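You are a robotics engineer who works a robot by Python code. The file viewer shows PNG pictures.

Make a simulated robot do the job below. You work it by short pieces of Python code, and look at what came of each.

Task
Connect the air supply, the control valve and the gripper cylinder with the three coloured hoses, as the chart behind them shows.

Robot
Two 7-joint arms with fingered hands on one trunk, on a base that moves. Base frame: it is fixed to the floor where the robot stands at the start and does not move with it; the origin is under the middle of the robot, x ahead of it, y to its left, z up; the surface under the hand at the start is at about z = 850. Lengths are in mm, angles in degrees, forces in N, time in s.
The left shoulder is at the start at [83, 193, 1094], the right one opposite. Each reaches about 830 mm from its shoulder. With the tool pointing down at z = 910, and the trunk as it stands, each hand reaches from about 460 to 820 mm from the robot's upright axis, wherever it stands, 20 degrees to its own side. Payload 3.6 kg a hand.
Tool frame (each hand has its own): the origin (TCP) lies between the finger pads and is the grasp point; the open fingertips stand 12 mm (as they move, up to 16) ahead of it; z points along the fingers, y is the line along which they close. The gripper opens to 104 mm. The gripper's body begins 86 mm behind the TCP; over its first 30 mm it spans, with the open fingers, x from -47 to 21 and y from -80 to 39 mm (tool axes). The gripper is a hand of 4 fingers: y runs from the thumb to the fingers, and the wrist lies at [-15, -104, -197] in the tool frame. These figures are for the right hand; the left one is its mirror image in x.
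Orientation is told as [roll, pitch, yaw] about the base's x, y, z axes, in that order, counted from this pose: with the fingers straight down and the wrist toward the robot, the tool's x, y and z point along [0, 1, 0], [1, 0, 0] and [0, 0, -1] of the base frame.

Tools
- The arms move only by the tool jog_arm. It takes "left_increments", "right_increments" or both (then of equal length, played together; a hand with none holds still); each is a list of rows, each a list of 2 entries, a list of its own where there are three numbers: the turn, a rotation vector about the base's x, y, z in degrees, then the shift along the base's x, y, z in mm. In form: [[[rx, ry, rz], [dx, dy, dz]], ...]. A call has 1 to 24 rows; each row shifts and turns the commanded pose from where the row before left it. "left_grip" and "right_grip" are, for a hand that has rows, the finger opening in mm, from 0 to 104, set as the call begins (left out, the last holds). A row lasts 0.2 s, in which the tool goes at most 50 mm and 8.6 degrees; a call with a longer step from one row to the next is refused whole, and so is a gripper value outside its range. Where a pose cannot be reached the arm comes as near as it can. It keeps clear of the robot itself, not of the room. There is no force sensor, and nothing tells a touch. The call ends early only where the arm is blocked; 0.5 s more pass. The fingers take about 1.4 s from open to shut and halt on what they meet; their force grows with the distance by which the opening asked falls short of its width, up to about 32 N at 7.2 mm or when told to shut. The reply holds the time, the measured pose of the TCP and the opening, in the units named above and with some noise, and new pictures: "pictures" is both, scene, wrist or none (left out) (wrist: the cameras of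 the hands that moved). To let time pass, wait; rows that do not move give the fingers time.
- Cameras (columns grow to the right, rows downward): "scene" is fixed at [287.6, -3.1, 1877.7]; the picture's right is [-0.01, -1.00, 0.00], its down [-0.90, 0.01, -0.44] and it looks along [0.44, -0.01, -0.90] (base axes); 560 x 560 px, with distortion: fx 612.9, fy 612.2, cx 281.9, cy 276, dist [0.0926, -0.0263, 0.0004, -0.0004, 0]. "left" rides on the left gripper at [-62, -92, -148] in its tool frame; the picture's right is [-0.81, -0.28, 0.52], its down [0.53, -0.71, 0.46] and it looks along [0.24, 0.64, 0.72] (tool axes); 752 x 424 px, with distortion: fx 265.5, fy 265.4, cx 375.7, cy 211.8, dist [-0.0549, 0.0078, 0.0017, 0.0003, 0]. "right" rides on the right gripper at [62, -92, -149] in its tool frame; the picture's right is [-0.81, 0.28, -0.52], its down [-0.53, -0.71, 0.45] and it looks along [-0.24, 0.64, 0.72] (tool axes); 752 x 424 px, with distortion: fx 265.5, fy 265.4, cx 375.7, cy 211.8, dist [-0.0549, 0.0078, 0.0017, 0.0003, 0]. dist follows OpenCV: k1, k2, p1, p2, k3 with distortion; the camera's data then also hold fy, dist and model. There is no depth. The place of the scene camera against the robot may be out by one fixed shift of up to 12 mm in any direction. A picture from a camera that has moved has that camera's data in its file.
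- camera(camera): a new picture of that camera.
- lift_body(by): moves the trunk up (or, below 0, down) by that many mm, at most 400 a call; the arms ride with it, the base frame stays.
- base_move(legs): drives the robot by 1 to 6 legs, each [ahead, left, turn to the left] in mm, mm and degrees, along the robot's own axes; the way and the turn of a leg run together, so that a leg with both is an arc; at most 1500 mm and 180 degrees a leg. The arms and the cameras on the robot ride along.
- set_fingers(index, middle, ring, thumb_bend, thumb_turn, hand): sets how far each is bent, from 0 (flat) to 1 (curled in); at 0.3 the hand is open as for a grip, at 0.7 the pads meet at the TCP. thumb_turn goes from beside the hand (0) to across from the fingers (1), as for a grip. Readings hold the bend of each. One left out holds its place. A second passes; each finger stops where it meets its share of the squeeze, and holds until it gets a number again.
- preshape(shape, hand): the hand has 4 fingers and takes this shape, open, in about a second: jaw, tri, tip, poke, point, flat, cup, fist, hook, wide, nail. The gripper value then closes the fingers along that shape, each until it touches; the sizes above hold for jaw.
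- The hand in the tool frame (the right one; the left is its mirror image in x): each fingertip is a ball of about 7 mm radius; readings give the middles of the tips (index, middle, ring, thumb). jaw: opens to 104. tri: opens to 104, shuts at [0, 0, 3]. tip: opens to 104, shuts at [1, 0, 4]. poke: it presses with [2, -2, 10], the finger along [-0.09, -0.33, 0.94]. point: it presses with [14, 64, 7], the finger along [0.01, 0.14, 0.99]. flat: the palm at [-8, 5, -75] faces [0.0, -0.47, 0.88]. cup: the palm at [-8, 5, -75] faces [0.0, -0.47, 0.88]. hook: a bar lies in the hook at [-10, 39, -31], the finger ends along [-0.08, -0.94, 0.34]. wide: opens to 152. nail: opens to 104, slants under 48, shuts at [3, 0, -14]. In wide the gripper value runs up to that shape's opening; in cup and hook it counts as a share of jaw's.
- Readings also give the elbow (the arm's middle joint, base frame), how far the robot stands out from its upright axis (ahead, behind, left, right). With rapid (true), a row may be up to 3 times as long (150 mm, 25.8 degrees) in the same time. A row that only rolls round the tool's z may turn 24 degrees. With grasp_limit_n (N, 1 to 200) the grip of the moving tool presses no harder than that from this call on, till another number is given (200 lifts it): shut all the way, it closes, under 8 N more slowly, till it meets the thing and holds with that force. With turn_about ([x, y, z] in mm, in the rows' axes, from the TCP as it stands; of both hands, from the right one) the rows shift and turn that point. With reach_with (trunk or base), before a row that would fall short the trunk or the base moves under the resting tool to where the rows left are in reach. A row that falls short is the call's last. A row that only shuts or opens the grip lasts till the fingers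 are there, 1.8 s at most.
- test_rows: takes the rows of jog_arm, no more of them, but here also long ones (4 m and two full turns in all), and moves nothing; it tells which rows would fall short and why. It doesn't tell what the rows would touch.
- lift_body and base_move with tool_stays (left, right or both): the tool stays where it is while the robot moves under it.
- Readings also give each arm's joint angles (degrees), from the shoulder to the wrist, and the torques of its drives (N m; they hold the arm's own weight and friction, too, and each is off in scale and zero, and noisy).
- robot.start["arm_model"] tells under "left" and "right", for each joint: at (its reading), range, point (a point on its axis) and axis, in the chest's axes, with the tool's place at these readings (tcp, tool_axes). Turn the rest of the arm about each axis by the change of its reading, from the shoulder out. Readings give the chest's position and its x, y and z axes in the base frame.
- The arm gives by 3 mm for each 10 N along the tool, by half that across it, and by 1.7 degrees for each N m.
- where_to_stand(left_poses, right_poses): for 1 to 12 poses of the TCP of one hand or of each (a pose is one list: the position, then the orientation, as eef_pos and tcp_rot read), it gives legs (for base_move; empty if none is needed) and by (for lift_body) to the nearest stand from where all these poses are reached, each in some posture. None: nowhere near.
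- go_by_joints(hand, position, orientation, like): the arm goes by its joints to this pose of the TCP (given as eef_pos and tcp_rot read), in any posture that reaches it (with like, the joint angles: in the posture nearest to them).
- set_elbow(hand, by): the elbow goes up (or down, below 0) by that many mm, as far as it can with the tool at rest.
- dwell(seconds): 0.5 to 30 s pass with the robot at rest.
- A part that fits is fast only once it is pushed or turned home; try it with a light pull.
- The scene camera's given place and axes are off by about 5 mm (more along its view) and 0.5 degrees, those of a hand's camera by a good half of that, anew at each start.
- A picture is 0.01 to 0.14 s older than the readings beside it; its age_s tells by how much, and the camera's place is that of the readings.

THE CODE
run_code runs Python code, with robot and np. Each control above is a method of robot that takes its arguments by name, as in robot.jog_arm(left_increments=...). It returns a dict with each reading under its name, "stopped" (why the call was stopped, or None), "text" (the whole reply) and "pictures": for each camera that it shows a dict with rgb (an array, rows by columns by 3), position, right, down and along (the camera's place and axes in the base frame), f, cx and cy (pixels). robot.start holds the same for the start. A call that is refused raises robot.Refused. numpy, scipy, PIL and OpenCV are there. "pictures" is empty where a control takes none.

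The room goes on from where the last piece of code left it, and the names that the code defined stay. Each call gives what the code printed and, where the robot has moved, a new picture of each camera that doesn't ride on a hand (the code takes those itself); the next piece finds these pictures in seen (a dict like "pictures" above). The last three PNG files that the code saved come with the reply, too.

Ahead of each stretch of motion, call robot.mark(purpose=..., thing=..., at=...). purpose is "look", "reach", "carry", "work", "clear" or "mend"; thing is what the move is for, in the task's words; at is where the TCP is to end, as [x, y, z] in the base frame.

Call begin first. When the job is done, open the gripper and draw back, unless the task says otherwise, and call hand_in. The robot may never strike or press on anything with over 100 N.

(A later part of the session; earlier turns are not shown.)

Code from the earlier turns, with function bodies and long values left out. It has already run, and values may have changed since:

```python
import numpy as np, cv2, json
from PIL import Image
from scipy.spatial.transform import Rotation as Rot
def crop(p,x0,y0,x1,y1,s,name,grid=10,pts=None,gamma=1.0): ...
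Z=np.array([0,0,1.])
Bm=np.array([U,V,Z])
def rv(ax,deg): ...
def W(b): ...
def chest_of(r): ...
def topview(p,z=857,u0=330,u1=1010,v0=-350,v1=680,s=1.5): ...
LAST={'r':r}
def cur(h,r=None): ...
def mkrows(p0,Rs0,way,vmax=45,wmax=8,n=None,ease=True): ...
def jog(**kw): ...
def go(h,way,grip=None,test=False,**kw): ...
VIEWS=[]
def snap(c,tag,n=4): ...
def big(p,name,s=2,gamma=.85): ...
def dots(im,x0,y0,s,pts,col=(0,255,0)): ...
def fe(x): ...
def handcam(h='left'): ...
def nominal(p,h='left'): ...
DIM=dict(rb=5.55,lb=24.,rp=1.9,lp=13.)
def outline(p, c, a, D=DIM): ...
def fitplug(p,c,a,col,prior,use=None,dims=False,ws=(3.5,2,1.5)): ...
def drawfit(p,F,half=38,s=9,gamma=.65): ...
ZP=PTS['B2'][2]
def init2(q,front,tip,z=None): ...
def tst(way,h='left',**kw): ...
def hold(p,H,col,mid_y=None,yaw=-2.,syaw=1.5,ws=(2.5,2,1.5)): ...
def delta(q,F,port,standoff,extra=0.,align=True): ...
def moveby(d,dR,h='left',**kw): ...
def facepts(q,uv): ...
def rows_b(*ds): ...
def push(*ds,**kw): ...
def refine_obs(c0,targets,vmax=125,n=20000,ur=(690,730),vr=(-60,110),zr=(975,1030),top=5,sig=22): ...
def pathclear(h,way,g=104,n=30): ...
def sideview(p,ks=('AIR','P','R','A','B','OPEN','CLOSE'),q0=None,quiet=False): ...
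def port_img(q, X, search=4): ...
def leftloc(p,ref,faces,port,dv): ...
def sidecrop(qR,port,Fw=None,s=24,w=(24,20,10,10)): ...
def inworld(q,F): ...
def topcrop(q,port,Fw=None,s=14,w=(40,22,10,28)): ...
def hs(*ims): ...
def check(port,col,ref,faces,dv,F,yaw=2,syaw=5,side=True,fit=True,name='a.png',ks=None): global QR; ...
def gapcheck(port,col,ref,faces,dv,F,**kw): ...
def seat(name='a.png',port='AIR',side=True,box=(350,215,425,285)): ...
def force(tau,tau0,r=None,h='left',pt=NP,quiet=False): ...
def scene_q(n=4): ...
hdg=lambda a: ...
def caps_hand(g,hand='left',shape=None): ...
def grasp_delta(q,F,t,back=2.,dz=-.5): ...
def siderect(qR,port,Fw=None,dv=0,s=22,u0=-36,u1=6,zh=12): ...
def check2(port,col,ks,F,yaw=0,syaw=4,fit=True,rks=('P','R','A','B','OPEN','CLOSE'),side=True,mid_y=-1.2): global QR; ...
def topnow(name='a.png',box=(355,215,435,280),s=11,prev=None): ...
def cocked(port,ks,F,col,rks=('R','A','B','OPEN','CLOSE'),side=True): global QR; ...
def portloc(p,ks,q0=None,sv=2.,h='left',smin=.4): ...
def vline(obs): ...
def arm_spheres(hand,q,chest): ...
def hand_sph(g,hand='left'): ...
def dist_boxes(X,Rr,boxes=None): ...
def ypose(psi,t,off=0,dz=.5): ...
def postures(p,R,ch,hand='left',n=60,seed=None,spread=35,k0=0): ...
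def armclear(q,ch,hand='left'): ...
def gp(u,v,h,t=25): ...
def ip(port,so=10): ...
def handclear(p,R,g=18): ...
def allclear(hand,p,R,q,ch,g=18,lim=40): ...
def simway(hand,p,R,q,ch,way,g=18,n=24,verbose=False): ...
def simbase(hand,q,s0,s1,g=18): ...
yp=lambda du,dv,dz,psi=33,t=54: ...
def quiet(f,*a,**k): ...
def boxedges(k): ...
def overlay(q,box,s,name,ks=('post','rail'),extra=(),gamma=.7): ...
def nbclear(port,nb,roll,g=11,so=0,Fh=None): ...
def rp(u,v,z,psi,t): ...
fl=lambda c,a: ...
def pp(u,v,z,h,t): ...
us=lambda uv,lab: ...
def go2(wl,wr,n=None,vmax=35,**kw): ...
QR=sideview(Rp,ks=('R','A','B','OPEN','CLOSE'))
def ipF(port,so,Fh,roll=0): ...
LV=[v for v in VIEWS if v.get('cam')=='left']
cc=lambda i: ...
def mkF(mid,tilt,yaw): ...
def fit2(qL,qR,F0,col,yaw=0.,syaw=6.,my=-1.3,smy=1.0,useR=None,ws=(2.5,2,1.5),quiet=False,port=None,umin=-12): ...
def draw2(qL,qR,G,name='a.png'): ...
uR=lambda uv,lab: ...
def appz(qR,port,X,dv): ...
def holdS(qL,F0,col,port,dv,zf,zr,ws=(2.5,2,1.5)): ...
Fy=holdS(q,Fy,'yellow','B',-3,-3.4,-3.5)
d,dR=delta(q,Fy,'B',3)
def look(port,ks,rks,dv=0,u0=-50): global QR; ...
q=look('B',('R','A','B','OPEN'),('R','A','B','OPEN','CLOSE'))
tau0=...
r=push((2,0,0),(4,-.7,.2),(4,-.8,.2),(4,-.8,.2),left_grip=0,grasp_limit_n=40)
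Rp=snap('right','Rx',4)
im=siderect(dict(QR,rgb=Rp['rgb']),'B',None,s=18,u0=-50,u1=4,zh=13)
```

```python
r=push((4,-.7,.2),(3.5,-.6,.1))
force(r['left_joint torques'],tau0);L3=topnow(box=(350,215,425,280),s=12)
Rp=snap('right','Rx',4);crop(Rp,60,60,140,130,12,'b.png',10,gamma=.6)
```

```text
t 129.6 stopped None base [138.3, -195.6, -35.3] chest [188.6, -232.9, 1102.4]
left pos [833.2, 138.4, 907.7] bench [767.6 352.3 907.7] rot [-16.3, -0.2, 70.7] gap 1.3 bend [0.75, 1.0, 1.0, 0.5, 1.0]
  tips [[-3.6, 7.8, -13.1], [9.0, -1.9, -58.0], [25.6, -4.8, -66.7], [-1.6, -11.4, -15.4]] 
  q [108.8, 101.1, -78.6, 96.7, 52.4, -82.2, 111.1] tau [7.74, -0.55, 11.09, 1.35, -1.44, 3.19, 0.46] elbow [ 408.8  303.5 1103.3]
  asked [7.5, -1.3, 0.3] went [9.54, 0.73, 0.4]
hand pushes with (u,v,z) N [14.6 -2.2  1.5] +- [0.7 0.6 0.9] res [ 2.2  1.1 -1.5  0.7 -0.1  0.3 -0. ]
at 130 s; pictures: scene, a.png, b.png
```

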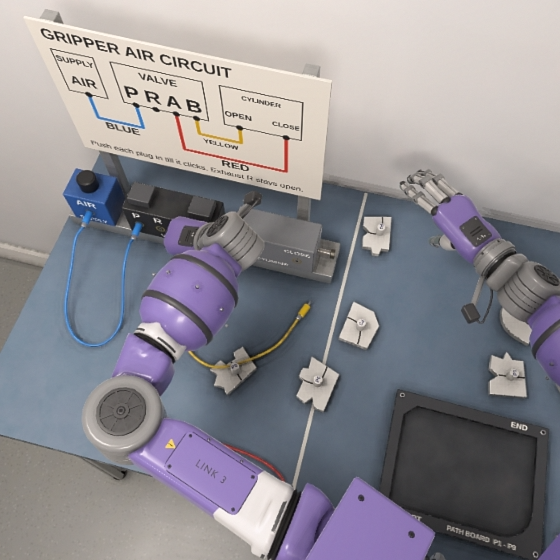

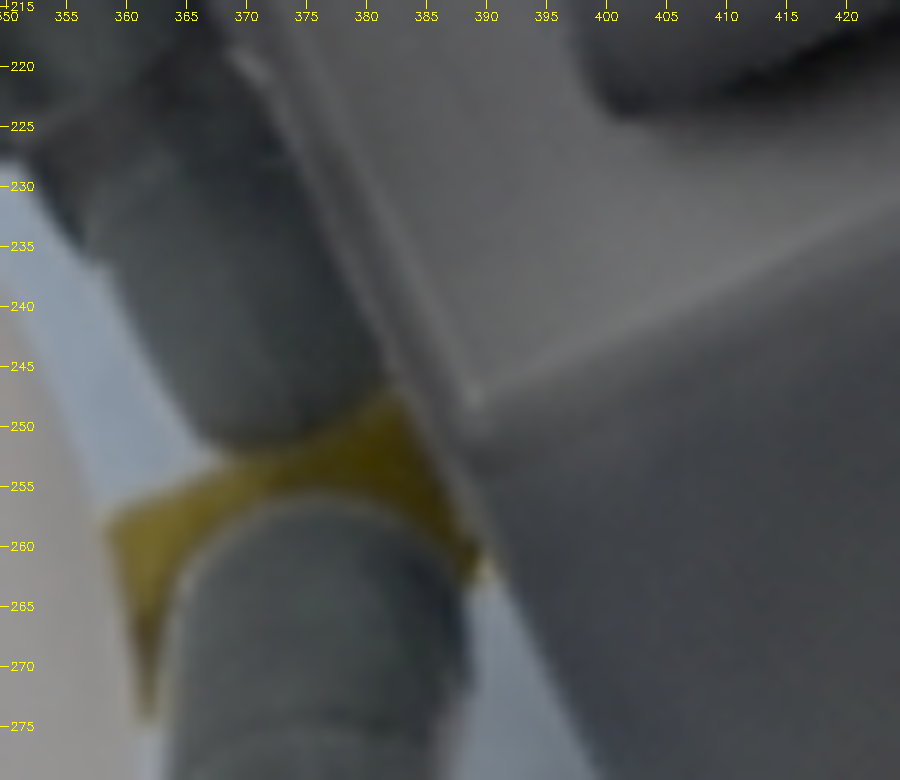

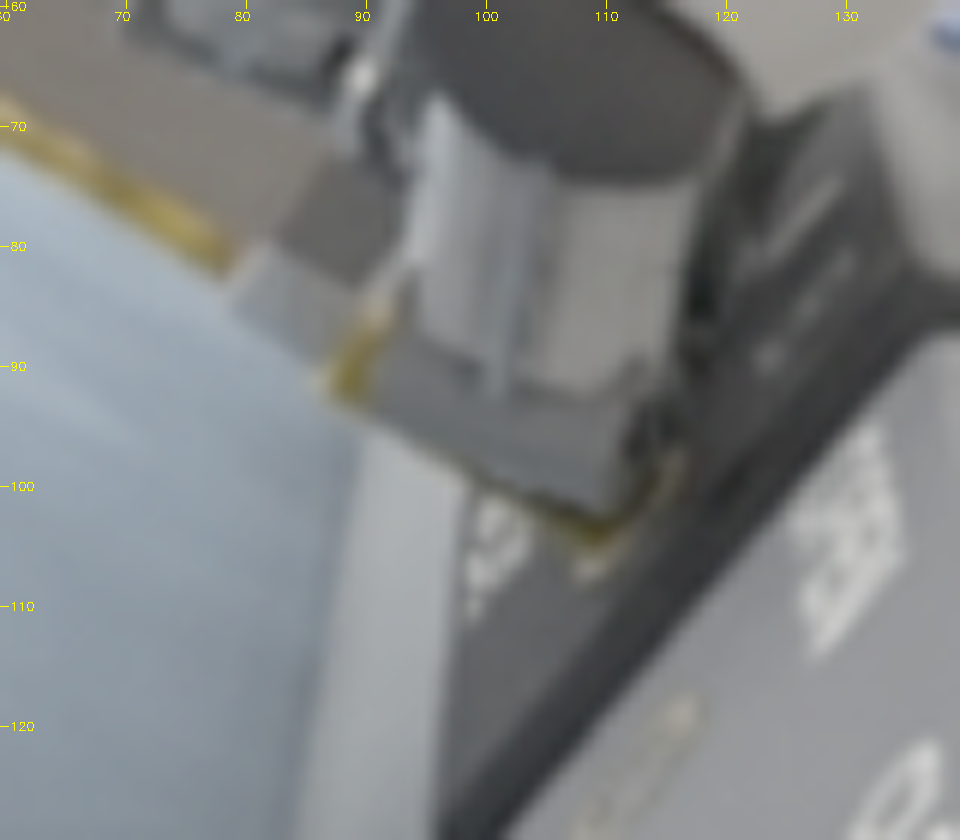

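```python
r=push((-5,2,-.4),(-4.5,1.5,-.3),(-3.2,.8,-.2))
force(r['left_joint torques'],tau0);L4=topnow(box=(350,215,425,280),s=12)
```

```text
t 130.6 stopped None base [138.5, -195.8, -35.4] chest [192.0, -233.5, 1101.8]
left pos [830.0, 139.6, 906.9] bench [764.2 352.6 906.9] rot [-16.8, -0.2, 70.2] gap 0.7 bend [0.75, 1.0, 1.0, 0.5, 1.0]
  tips [[-3.6, 7.8, -13.1], [9.0, -1.9, -58.0], [25.6, -4.8, -66.7], [-2.9, -12.3, -13.4]] 
  q [108.5, 102.4, -78.7, 97.8, 52.6, -81.0, 111.2] tau [1.55, 8.07, 5.65, -0.22, -0.01, -1.55, -0.39] elbow [ 398.2  304.1 1106.5]
  asked [-12.7, 4.3, -0.9] went [-3.4, 0.32, -0.8]
hand pushes with (u,v,z) N [-10.2  -1.   -1.9] +- [0.7 0.6 0.9] res [ 0.   1.7 -0.  -0.  -0.6  1.5 -4.5]
at 131 s; pictures: scene, a.png
```

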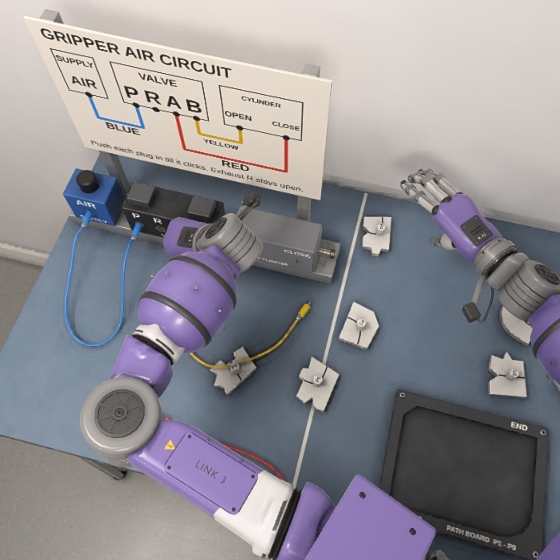

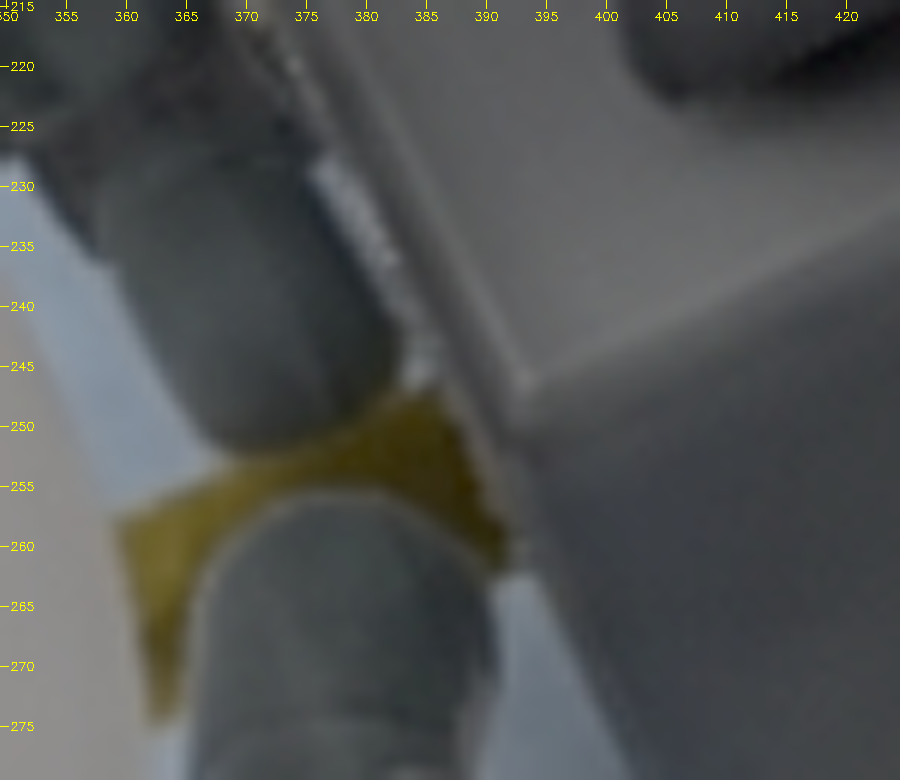

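```python
S=scene_q(4);crop(S,280,290,330,340,16,'a.png',5)
fl=lambda c,a:[(c[2]-ZP)/.3,a[2]/.02]
cs,as_=init2(S,(305.8,305.5),(309.3,300.8));GS=fitplug(S,cs,as_,'yellow',fl,ws=(2.5,1.5,1.2));print('scene',Bm@(GS['c']-12*GS['a']),hdg(GS['a']));Image.fromarray(drawfit(S,GS,20,18)).save('a.png')
Image.fromarray(topview(S,u0=480,u1=860,v0=-20,v1=460,s=2.5)).save('b.png')
```

```text
scene [704.9 144.4 857.5] -19.38705376416052
at 131 s; pictures: a.png, b.png
```

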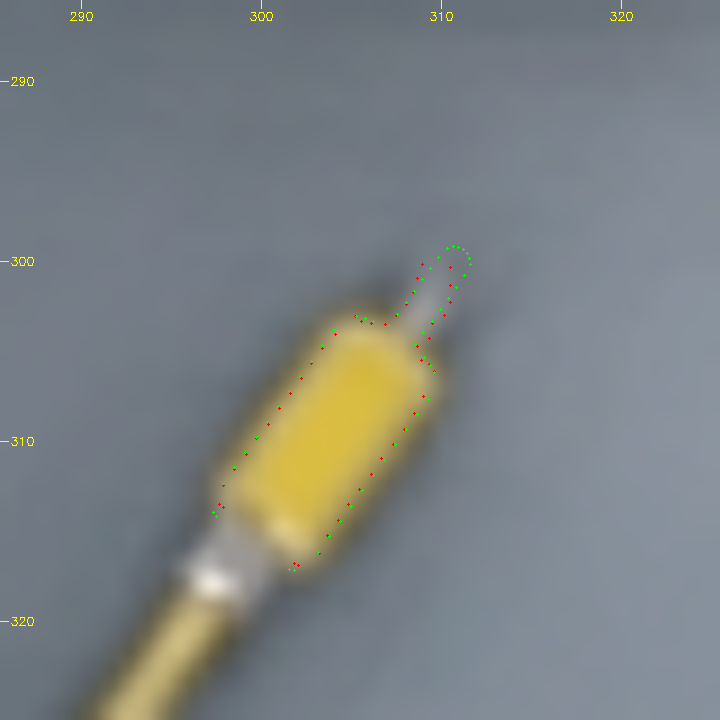

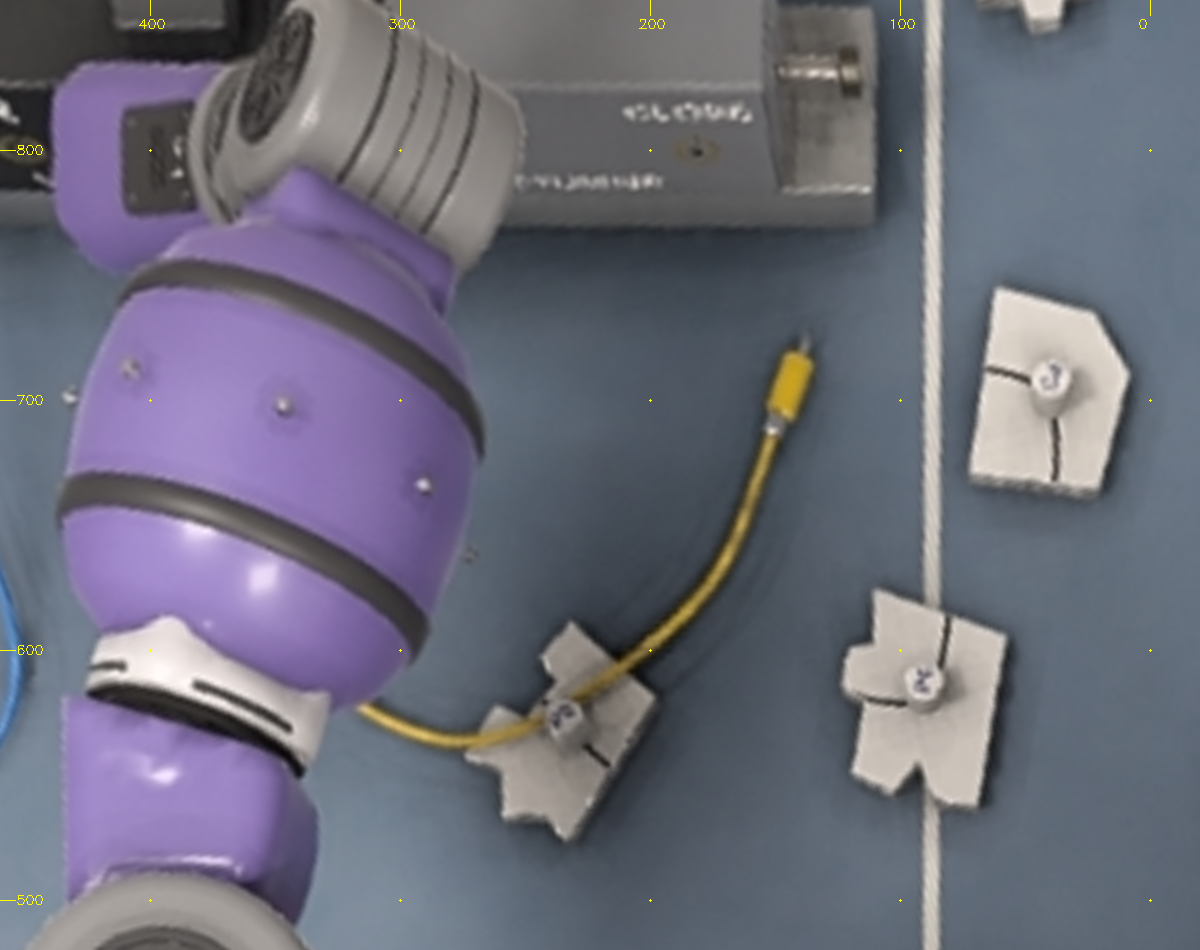

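```python
ch=chest_of(LAST['r']);qn=np.array(LAST['r']['left_joint angles']);p0,R0_=cur('left')
for t_ in(23,20):
    gY=gp(704.9,144.4,-19.4,t_)
    way=[(p0+W([-5,0,20]),R0_),(p0+W([-35,-35,50]),R0_),(gY[0]+W([5,50,75]),gY[1]),(gY[0]+Z*14,gY[1])]
    simway('left',p0,R0_,qn,ch,way+[gY],g=22,n=10,verbose=t_==23);print(tst(way+[gY]))
```

```text
[754.0, 347.0, 932.0] [109.0, 104.0, -75.0, 101.0, 54.0, -85.0, 110.0] {'cyl': 18, 'valve': 7}
   [738.0, 328.0, 948.0] [109.0, 106.0, -72.0, 107.0, 55.0, -90.0, 112.0] {'valve': 23}
   [727.0, 304.0, 953.0] [108.0, 108.0, -70.0, 113.0, 56.0, -91.0, 114.0] {}
   [723.0, 276.0, 944.0] [106.0, 109.0, -71.0, 119.0, 55.0, -89.0, 118.0] {}
   [719.0, 248.0, 935.0] [105.0, 110.0, -72.0, 125.0, 54.0, -87.0, 122.0] {}
   [714.0, 220.0, 926.0] [104.0, 110.0, -73.0, 130.0, 52.0, -85.0, 125.0] {}
   [710.0, 193.0, 915.0] [103.0, 109.0, -74.0, 134.0, 49.0, -84.0, 129.0] {}
   [708.0, 174.0, 892.0] [100.0, 106.0, -76.0, 136.0, 46.0, -85.0, 135.0] {}
   [706.0, 155.0, 869.0] [98.0, 102.0, -79.0, 137.0, 42.0, -87.0, 141.0] {}
   [705.0, 145.0, 843.0] [96.0, 99.0, -82.0, 136.0, 37.0, -87.0, 145.0] {'table': 0}
margin 7 q [96.0, 99.0, -82.0, 136.0, 37.0, -87.0, 145.0] {'cyl': 18, 'valve': 7, 'table': 0}
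(8, 'every row is in reach')
margin 8 q [94.0, 98.0, -79.0, 135.0, 40.0, -89.0, 143.0] {'cyl': 18, 'valve': 7, 'table': 0}
(8, 'every row is in reach')
at 131 s; pictures: scene
```

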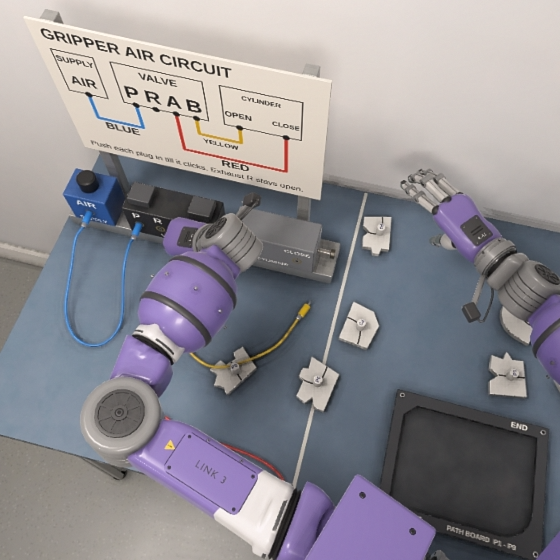

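```python
robot.mark(purpose='clear',thing='yellow hose plug in port B',at=[float(x) for x in p0+W([-35,-35,50])])
r=push((2,0,0),(0,0,0),left_grip=22)
print(r['left_finger_gap'])
p0,R0_=cur('left');gY=gp(704.9,144.4,-19.4,22);off=W([0,-1,0])
way=[(p0+W([-5,0,22]),R0_),(p0+W([-35,-35,52]),R0_),(gY[0]-off+W([5,50,75]),gY[1]),(gY[0]-off+Z*15,gY[1])]
robot.mark(purpose='reach',thing='free plug of the yellow hose',at=[float(x) for x in gY[0]])
r=go('left',way,vmax=32,grasp_limit_n=5)
Lp=snap('left','Ly12',4);q=nominal(Lp)
im=crop(Lp,320,190,450,320,7,None,gamma=.7);dots(im,320,190,7,outline(q,GS['c'],GS['a'],DIM)[0]);Image.fromarray(im).save('a.png');big(Lp,'b.png',gamma=.75)
```

```text
t 131.5 stopped None base [138.2, -195.6, -35.3] chest [189.1, -233.4, 1102.8]
left pos [827.3, 142.3, 906.5] bench [760.9 354.5 906.5] rot [-16.6, 0.0, 70.2] gap 9.3 bend [0.74, 1.0, 1.0, 0.5, 1.0]
  tips [[-3.3, 11.4, -12.3], [9.0, -1.9, -58.0], [25.6, -4.8, -66.7], [-1.8, -15.0, -14.1]] 
  q [108.4, 102.6, -78.7, 97.9, 52.7, -81.1, 111.1] tau [3.71, 5.21, 7.46, -0.5, -0.73, 0.26, 0.04] elbow [ 397.   302.9 1106.7]
  asked [2, 0, 0] went [-3.31, 1.9, -0.4]
9.3
t 134.0 stopped None base [138.3, -195.7, -35.3] chest [189.2, -233.4, 1102.5]
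left pos [716.5, -44.9, 857.3] bench [703.2 144.8 857.3] rot [-21.5, -0.2, 55.2] gap 22.7 bend [0.71, 0.93, 0.95, 0.5, 1.0]
  tips [[-2.9, 20.4, -13.5], [9.3, -4.5, -47.3], [25.2, -6.7, -55.3], [-3.1, -19.2, -15.1]] 
  q [104.9, 99.1, -86.7, 136.5, 40.2, -89.6, 141.0] tau [4.27, 4.37, 6.5, 0.25, -0.68, -0.03, 0.07] elbow [ 416.6  299.6 1101.9]
at 134 s; pictures: scene, a.png, b.png
```

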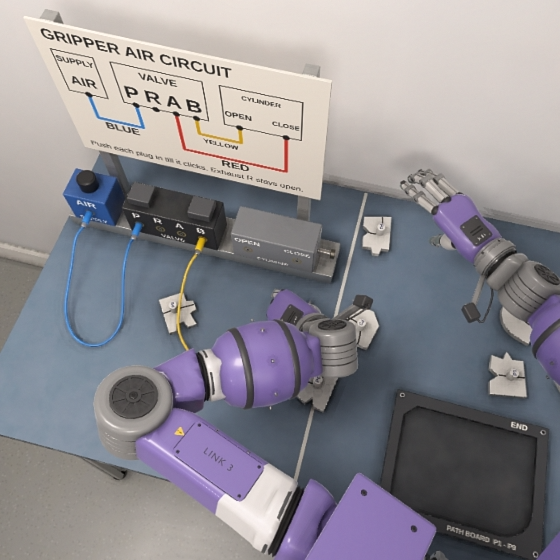

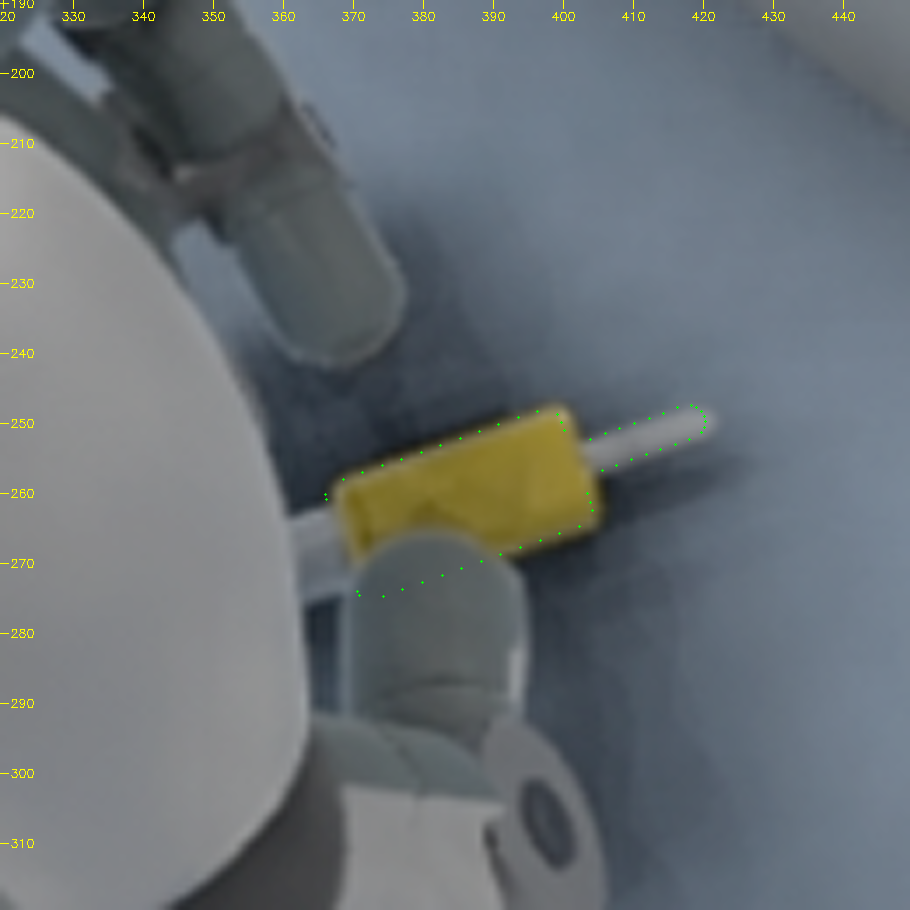

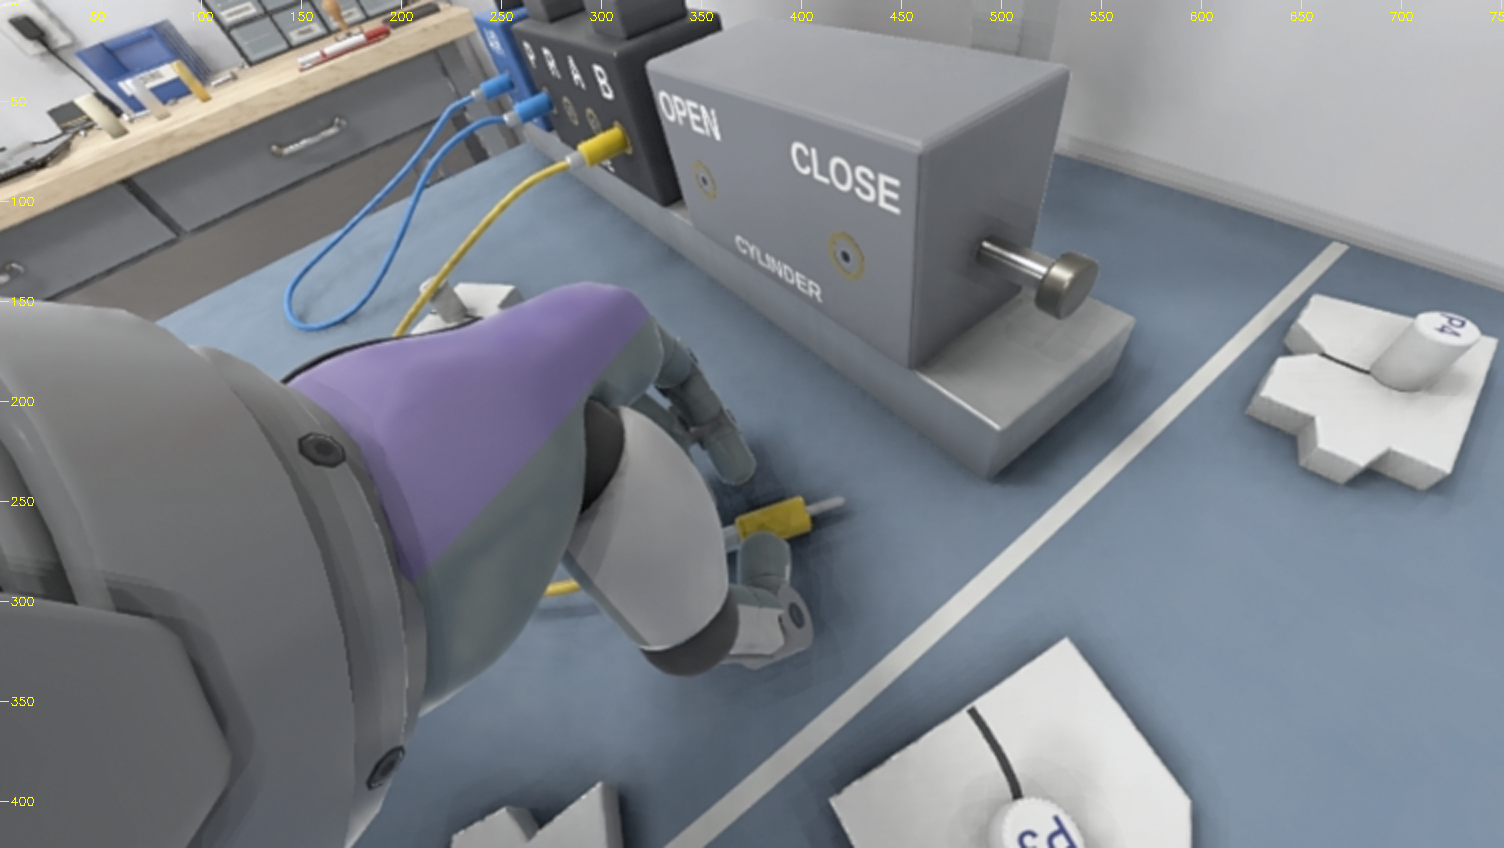

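```python
q=portloc(Lp,('OPEN','CLOSE','A'))
us=lambda uv,lab:(((uv[:,0]-381)**2+(uv[:,1]-279)**2>16.5**2)&(uv[:,0]>361))*1.
G=fitplug(q,GS['c'],GS['a'],'yellow',lambda c,a:[(c[2]-ZP)/2]*400+[a[2]/.03],use=us);print(Bm@(G['c']-12*G['a']),hdg(G['a']),G['a'][2],G['rms'],G['n'])
d,dR=grasp_delta(q,G,22,back=2.5);print(' delta',Bm@d,Rot.from_matrix(dR).as_rotvec(degrees=True))
Rp=snap('right','Rx',6);Image.fromarray(hs(drawfit(q,G,36,9),crop(Rp,70,40,140,130,8,None,10,gamma=.65))).save('a.png')
```

```text
rings [0.98, 0.98, 0.1] err [0.01, -0.02, -0.0, 0.02] vo [-0.4 -0.2 -0.3] sd [0.52, 0.41, 0.43]
[705.1 143.4 857.7] -19.172979136317235 -0.017828551591661742 0.10211209912669166 44
 delta [  1.7  -0.  -12.8] [0.2 0.6 0.3]
at 134 s; pictures: a.png
```

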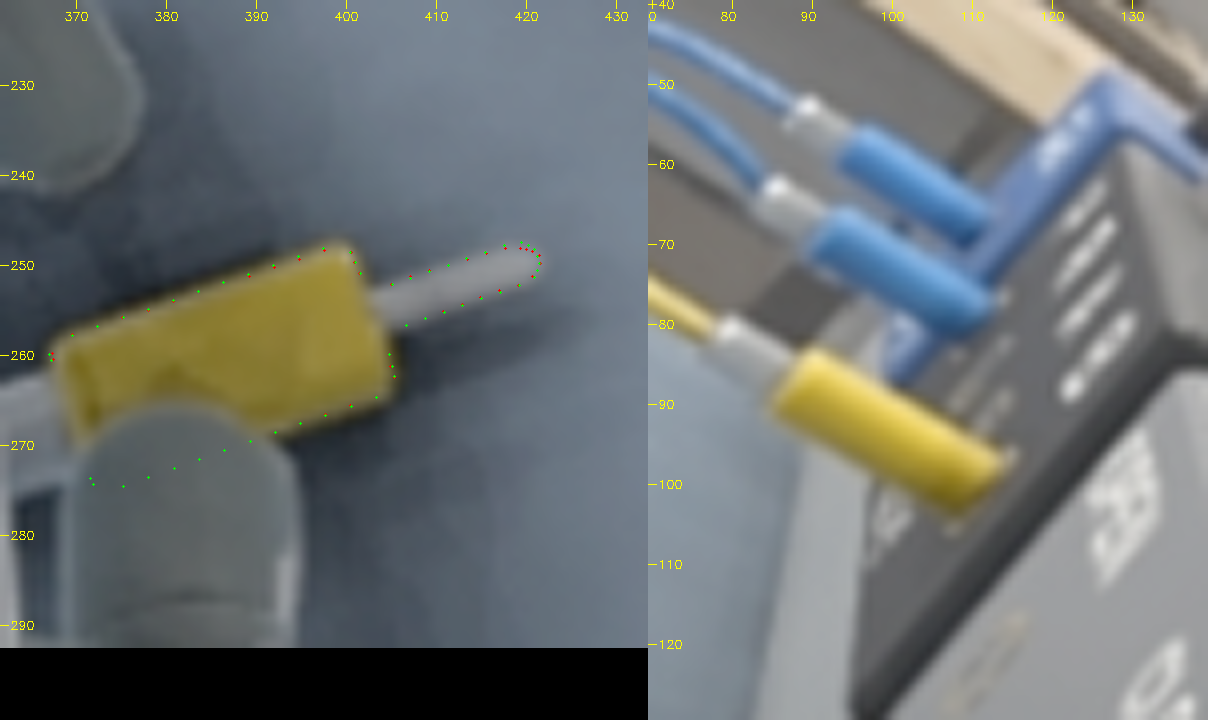

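```python
tau0=np.array(LAST['r']['left_joint torques'])
r=moveby(d+W([0,0,-1.0]),dR,n=3);force(r['left_joint torques'],tau0)
L1=snap('left','Ly13',3)
r=push((0,0,0),left_grip=0,grasp_limit_n=5)
L2=snap('left','Ly14',3);Image.fromarray(hs(crop(L1,340,215,430,295,9,None,gamma=.7),crop(L2,340,215,430,295,9,None,gamma=.7))).save('a.png')
```

```text
t 135.0 stopped None base [138.3, -195.7, -35.3] chest [189.0, -233.4, 1102.5]
left pos [718.1, -45.4, 843.0] bench [704.8 144.7 843. ] rot [-21.2, 0.1, 55.8] gap 22.8 bend [0.72, 0.93, 0.95, 0.5, 1.0]
  tips [[-2.9, 20.4, -13.5], [9.3, -4.5, -47.3], [25.2, -6.7, -55.3], [-3.1, -19.2, -15.1]] 
  q [103.6, 97.7, -87.7, 135.0, 39.3, -88.7, 142.4] tau [3.76, 4.96, 5.67, 0.65, -0.51, 0.02, 0.07] elbow [ 421.3  299.6 1096.8]
hand pushes with (u,v,z) N [-0.4 -0.1 -1.2] +- [0.9 0.5 1. ] res [-0.1  1.3 -1.   0.9 -0.5  0.4  0.7]
t 135.7 stopped None base [138.3, -195.7, -35.3] chest [189.1, -233.5, 1102.5]
left pos [718.1, -45.3, 842.8] bench [704.8 144.8 842.8] rot [-21.2, 0.1, 55.8] gap 12.1 bend [0.74, 0.93, 0.95, 0.5, 1.0]
  tips [[-4.4, 10.1, -12.6], [9.3, -4.5, -47.3], [25.2, -6.7, -55.3], [-3.7, -13.9, -15.4]] 
  q [103.6, 97.7, -87.8, 135.0, 39.3, -88.7, 142.4] tau [3.9, 4.05, 5.91, 0.73, -0.57, -0.06, 0.04] elbow [ 421.3  299.6 1096.8]
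  asked [0, 0, 0] went [-0.03, 0.1, -0.2]
at 136 s; pictures: scene, a.png
```

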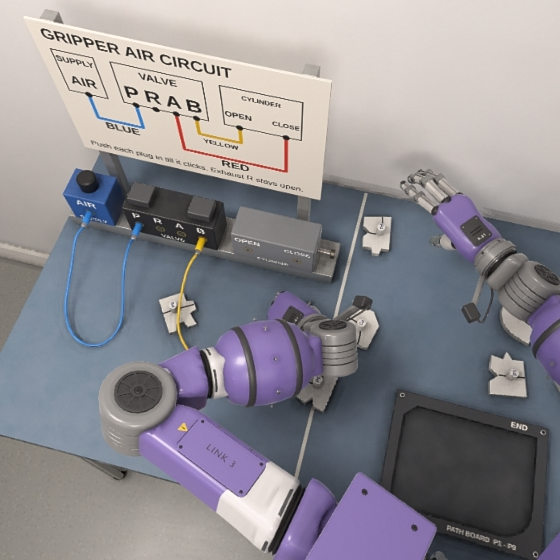

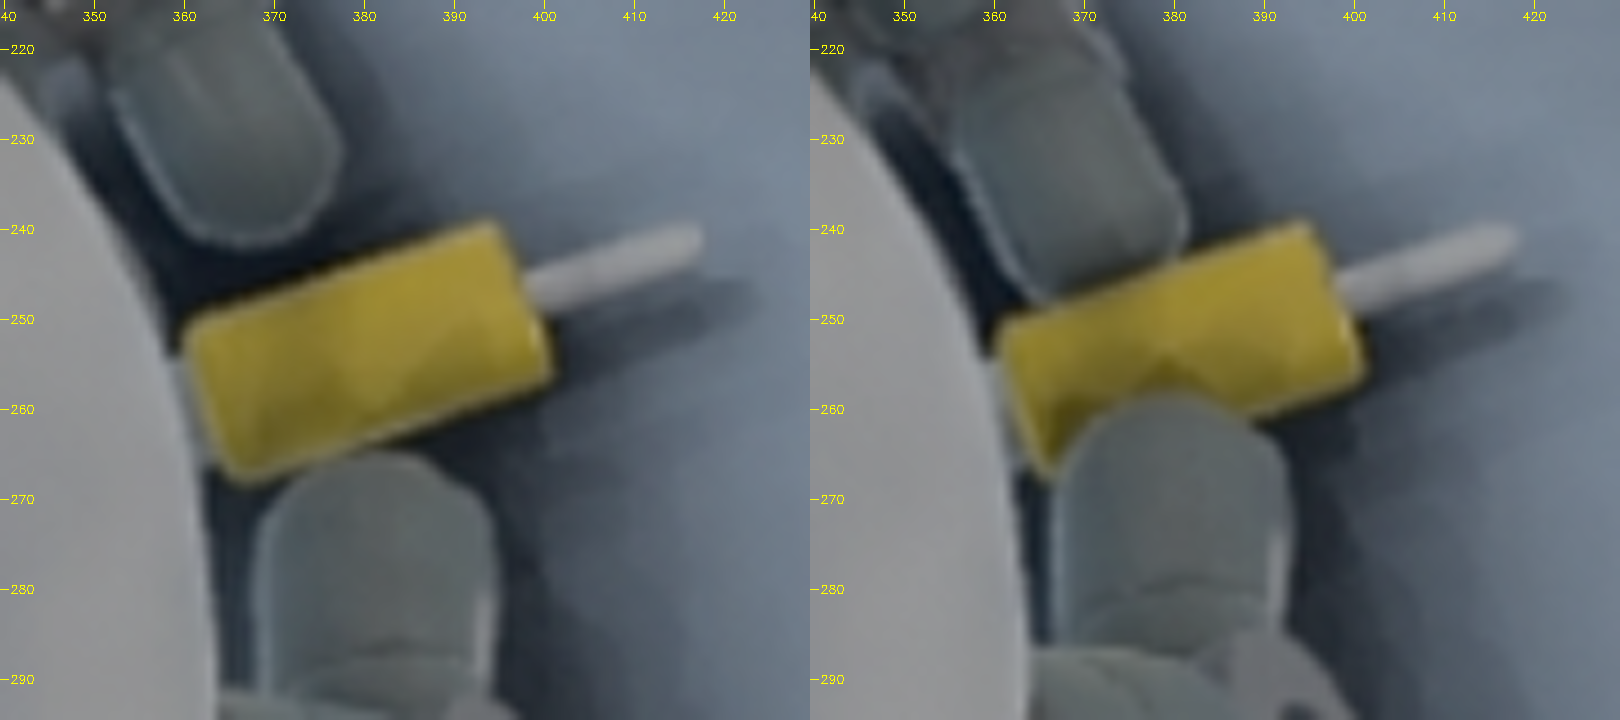

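```python
Fy=mkF((-5.2,-1.3,-11.6),21,-1);p0,R0_=cur('left');ch=chest_of(LAST['r']);qn=np.array(LAST['r']['left_joint angles'])
tO=ipF('OPEN',11,Fy);off=W([0,-1.5,0])
way=[(p0+Z*10,R0_),(p0+W([5,15,50]),R0_),(tO[0]-off+W([-10,-40,12]),rv(Z,-5)@tO[1]),(tO[0]-off,tO[1])]
simway('left',p0,R0_,qn,ch,way,g=10,n=10);print(tst(way,vmax=22))
robot.mark(purpose='carry',thing='yellow hose plug to cylinder port OPEN',at=[float(x) for x in tO[0]])
rows=[[[0,0,0],[0,0,4.]],[[0,0,0],[0,0,8.]]]+mkrows(p0+Z*12,R0_,way[1:],vmax=24)
r=jog(left_increments=rows,left_grip=0,grasp_limit_n=12)
q=look('OPEN',('A','OPEN','CLOSE'),('R','OPEN','CLOSE'));Fy,im=hold(q,Fy,'yellow',-1.3,yaw=-1,syaw=3);delta(q,Fy,'OPEN',0);Image.fromarray(im).save('b.png')
```

```text
margin 8 q [100.0, 103.0, -73.0, 117.0, 51.0, -91.0, 135.0] {'table': 17, 'cyl': 30, 'valve': 38}
(9, 'every row is in reach')
t 138.2 stopped None base [138.3, -195.7, -35.3] chest [188.3, -234.3, 1101.2]
left pos [778.8, 65.9, 899.2] bench [734.2 268.  899.2] rot [-21.0, 0.2, 75.6] gap 5.9 bend [0.75, 1.0, 1.0, 0.5, 1.0]
  tips [[-4.1, 9.1, -13.0], [8.0, -3.3, -58.1], [25.1, -5.1, -63.4], [-2.5, -13.1, -16.4]] 
  q [109.2, 102.1, -80.2, 116.8, 49.9, -93.1, 133.5] tau [4.49, 4.31, 7.69, 0.3, -0.84, 0.08, 0.07] elbow [ 396.8  304.8 1104. ]
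rings [0.76, 0.91, 0.95] err [-0.09, 0.03, 0.02, 0.01, 0.02, -0.01] vo [-1.1  0.2 -0.4] sd [0.15, 0.14, 0.22]
side ring shift [-0.1 -0.1] 0.94
in hand: mid [ -4.4  -1.2 -11.9] tip [-26.6   0.1   0.9] tilt 30.1 yaw 3.0 rms 0.17 n 37 tip px [416.1 244.1]
tip to hole (u,v,z) [11.05, -2.81, 5.13] pin heading 3.9 pitch -9.2
at 138 s; pictures: scene, a.png, b.png
```

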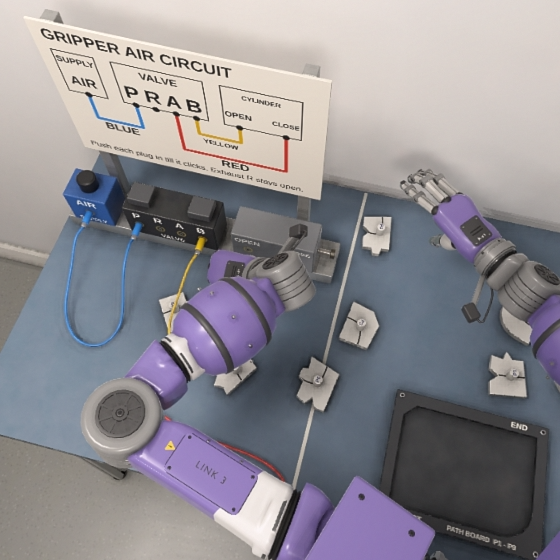

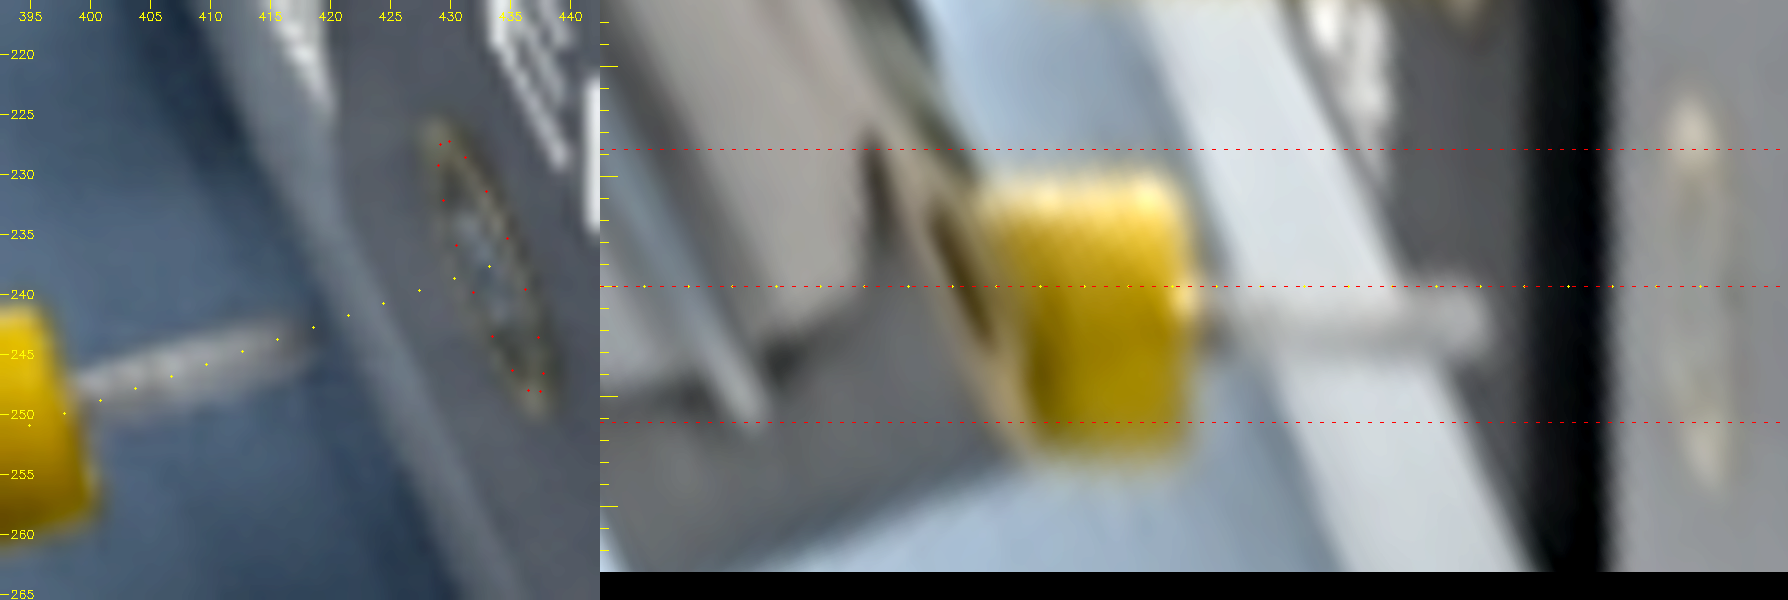

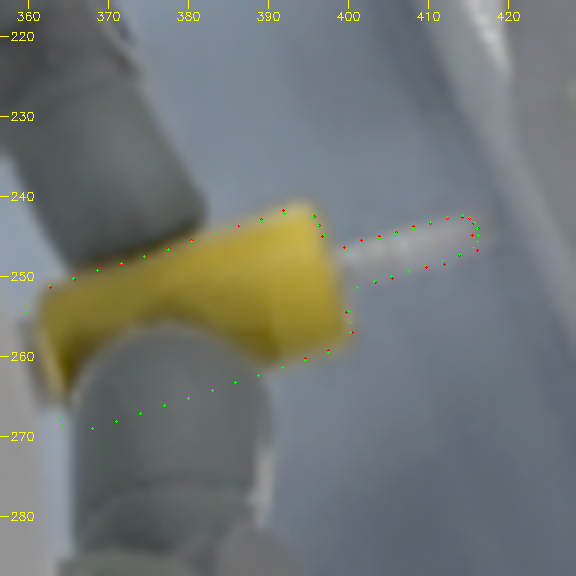

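```python
Fy=holdS(q,mkF((-5.2,-1.3,-11.9),21,-1),'yellow','OPEN',0,-1.5,-1.4,ws=(3,2.5,2));d,dR=delta(q,Fy,'OPEN',2.5);print(Bm@d,Rot.from_matrix(dR).as_rotvec(degrees=True))
Image.fromarray(drawfit(dict(handcam(),rgb=q['rgb']),Fy,36,12)).save('a.png')
```

```text
in hand: mid [ -4.7  -0.7 -10.9] tip [-28.6  -2.1  -1.9] tilt 20.6 yaw -3.1 rms 0.15 n 37
tip to hole (u,v,z) [10.09, -0.63, 1.73] pin heading -2.2 pitch 0.4
[ 7.5 -1.6  1.9] [0.2 0.3 2.2]
at 138 s; pictures: a.png
```

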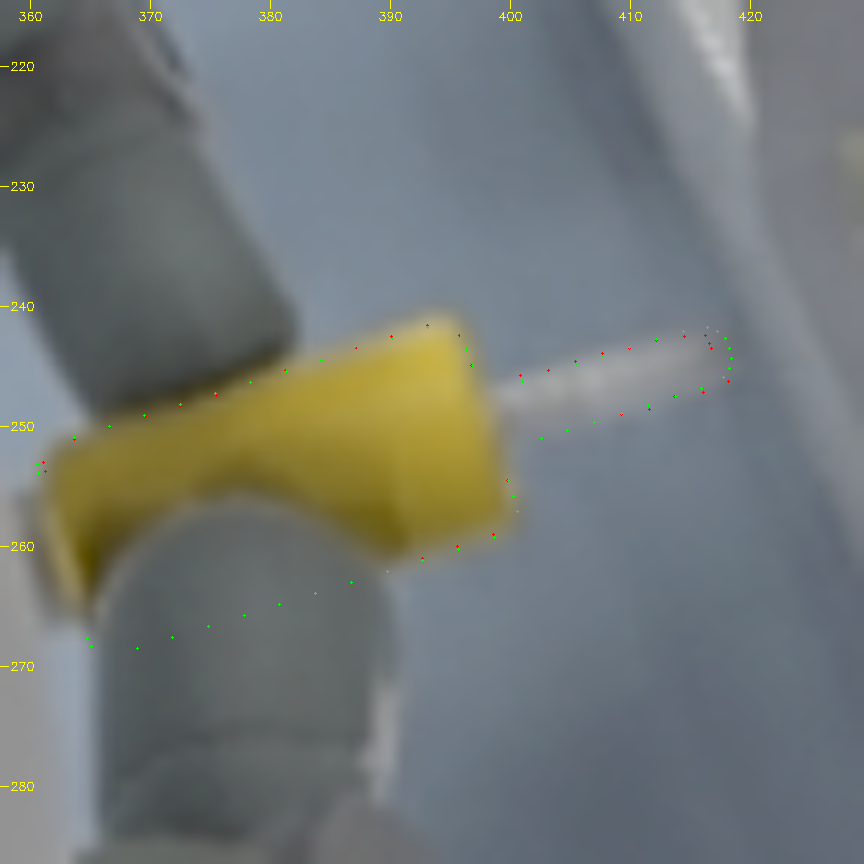

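```python
robot.mark(purpose='work',thing='yellow hose plug into cylinder port OPEN',at=[float(x) for x in ipF('OPEN',-13.6,Fy)[0]])
r=moveby(d,dR,n=2)
q=look('OPEN',('A','OPEN','CLOSE'),('R','OPEN','CLOSE'));delta(q,Fy,'OPEN',0);tau0=np.array(r['left_joint torques'])
```

```text
t 139.2 stopped None base [138.3, -195.7, -35.3] chest [188.3, -234.2, 1101.2]
left pos [786.1, 63.7, 902.8] bench [741.8 267.8 902.8] rot [-20.6, -0.2, 77.9] gap 5.9 bend [0.75, 1.0, 1.0, 0.5, 1.0]
  tips [[-4.1, 9.1, -13.0], [8.0, -3.3, -58.1], [25.1, -5.1, -63.4], [-2.5, -13.1, -16.4]] 
  q [109.3, 99.5, -79.2, 114.5, 50.3, -96.1, 134.2] tau [5.68, 3.79, 7.67, -0.55, -0.73, -0.05, 0.11] elbow [ 413.2  299.1 1103.1]
rings [0.7, 0.85, 0.74] err [0.23, -0.22, -0.16, 0.19, -0.01, -0.03] vo [-1.9 -0.3  0.5] sd [0.15, 0.14, 0.23]
side ring shift [-0.  -0.1] 0.91
tip to hole (u,v,z) [2.38, -0.32, -1.31] pin heading 0.1 pitch -0.0
at 139 s; pictures: scene, a.png
```

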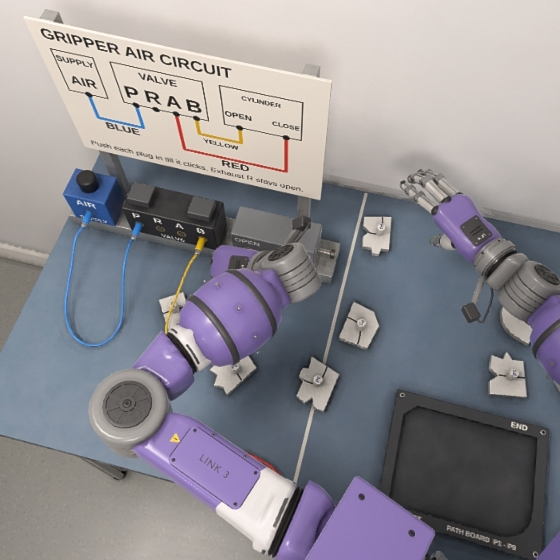

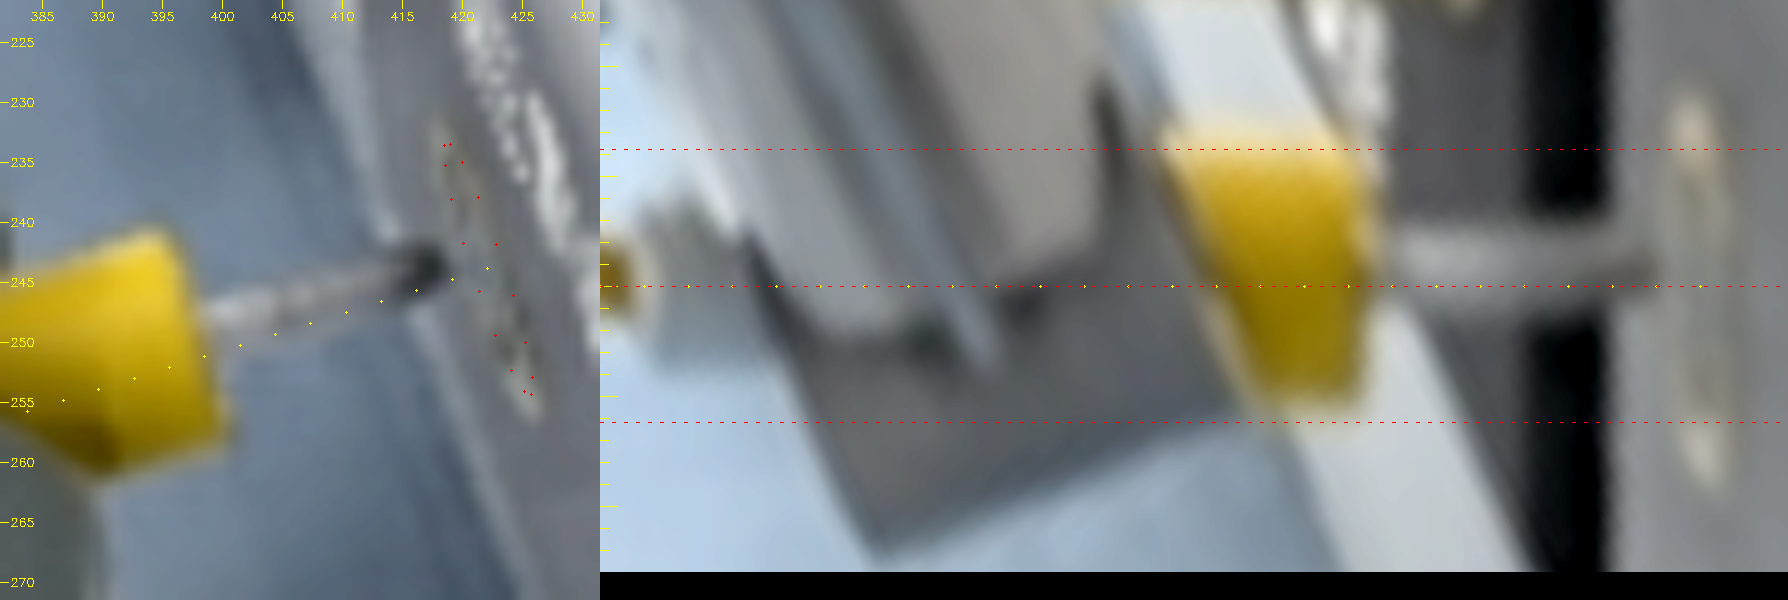

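```python
r=push((1,-.7,-.8),(3,0,0),(3.5,0,0))
force(r['left_joint torques'],tau0);L1=topnow(box=(360,215,435,280),s=10)
Rp=snap('right','Rx',4);im=siderect(dict(QR,rgb=Rp['rgb']),'OPEN',None,s=18,u0=-50,u1=4,zh=13);Image.fromarray(im).save('b.png')
```

```text
t 140.3 stopped None base [138.3, -195.7, -35.3] chest [188.0, -234.1, 1101.3]
left pos [792.2, 61.1, 902.5] bench [748.4 266.9 902.5] rot [-20.6, -0.2, 77.9] gap 6.6 bend [0.75, 1.0, 1.0, 0.5, 1.0]
  tips [[-4.0, 9.3, -14.5], [8.0, -3.3, -58.1], [25.5, -3.3, -65.1], [-2.5, -13.1, -16.4]] 
  q [109.1, 98.2, -79.0, 113.0, 50.1, -96.0, 134.0] tau [5.77, 3.48, 8.41, 0.46, -1.07, 0.64, 0.21] elbow [ 421.7  302.4 1101.8]
  asked [7.5, -0.7, -0.8] went [6.57, -0.91, -0.3]
hand pushes with (u,v,z) N [ 3.  -1.2  0.9] +- [0.7 0.6 0.9] res [-1.4  1.6 -0.5  2.2 -0.6  0.4  0.8]
side ring shift [0.5 0.4] 0.86
at 140 s; pictures: scene, a.png, b.png
```

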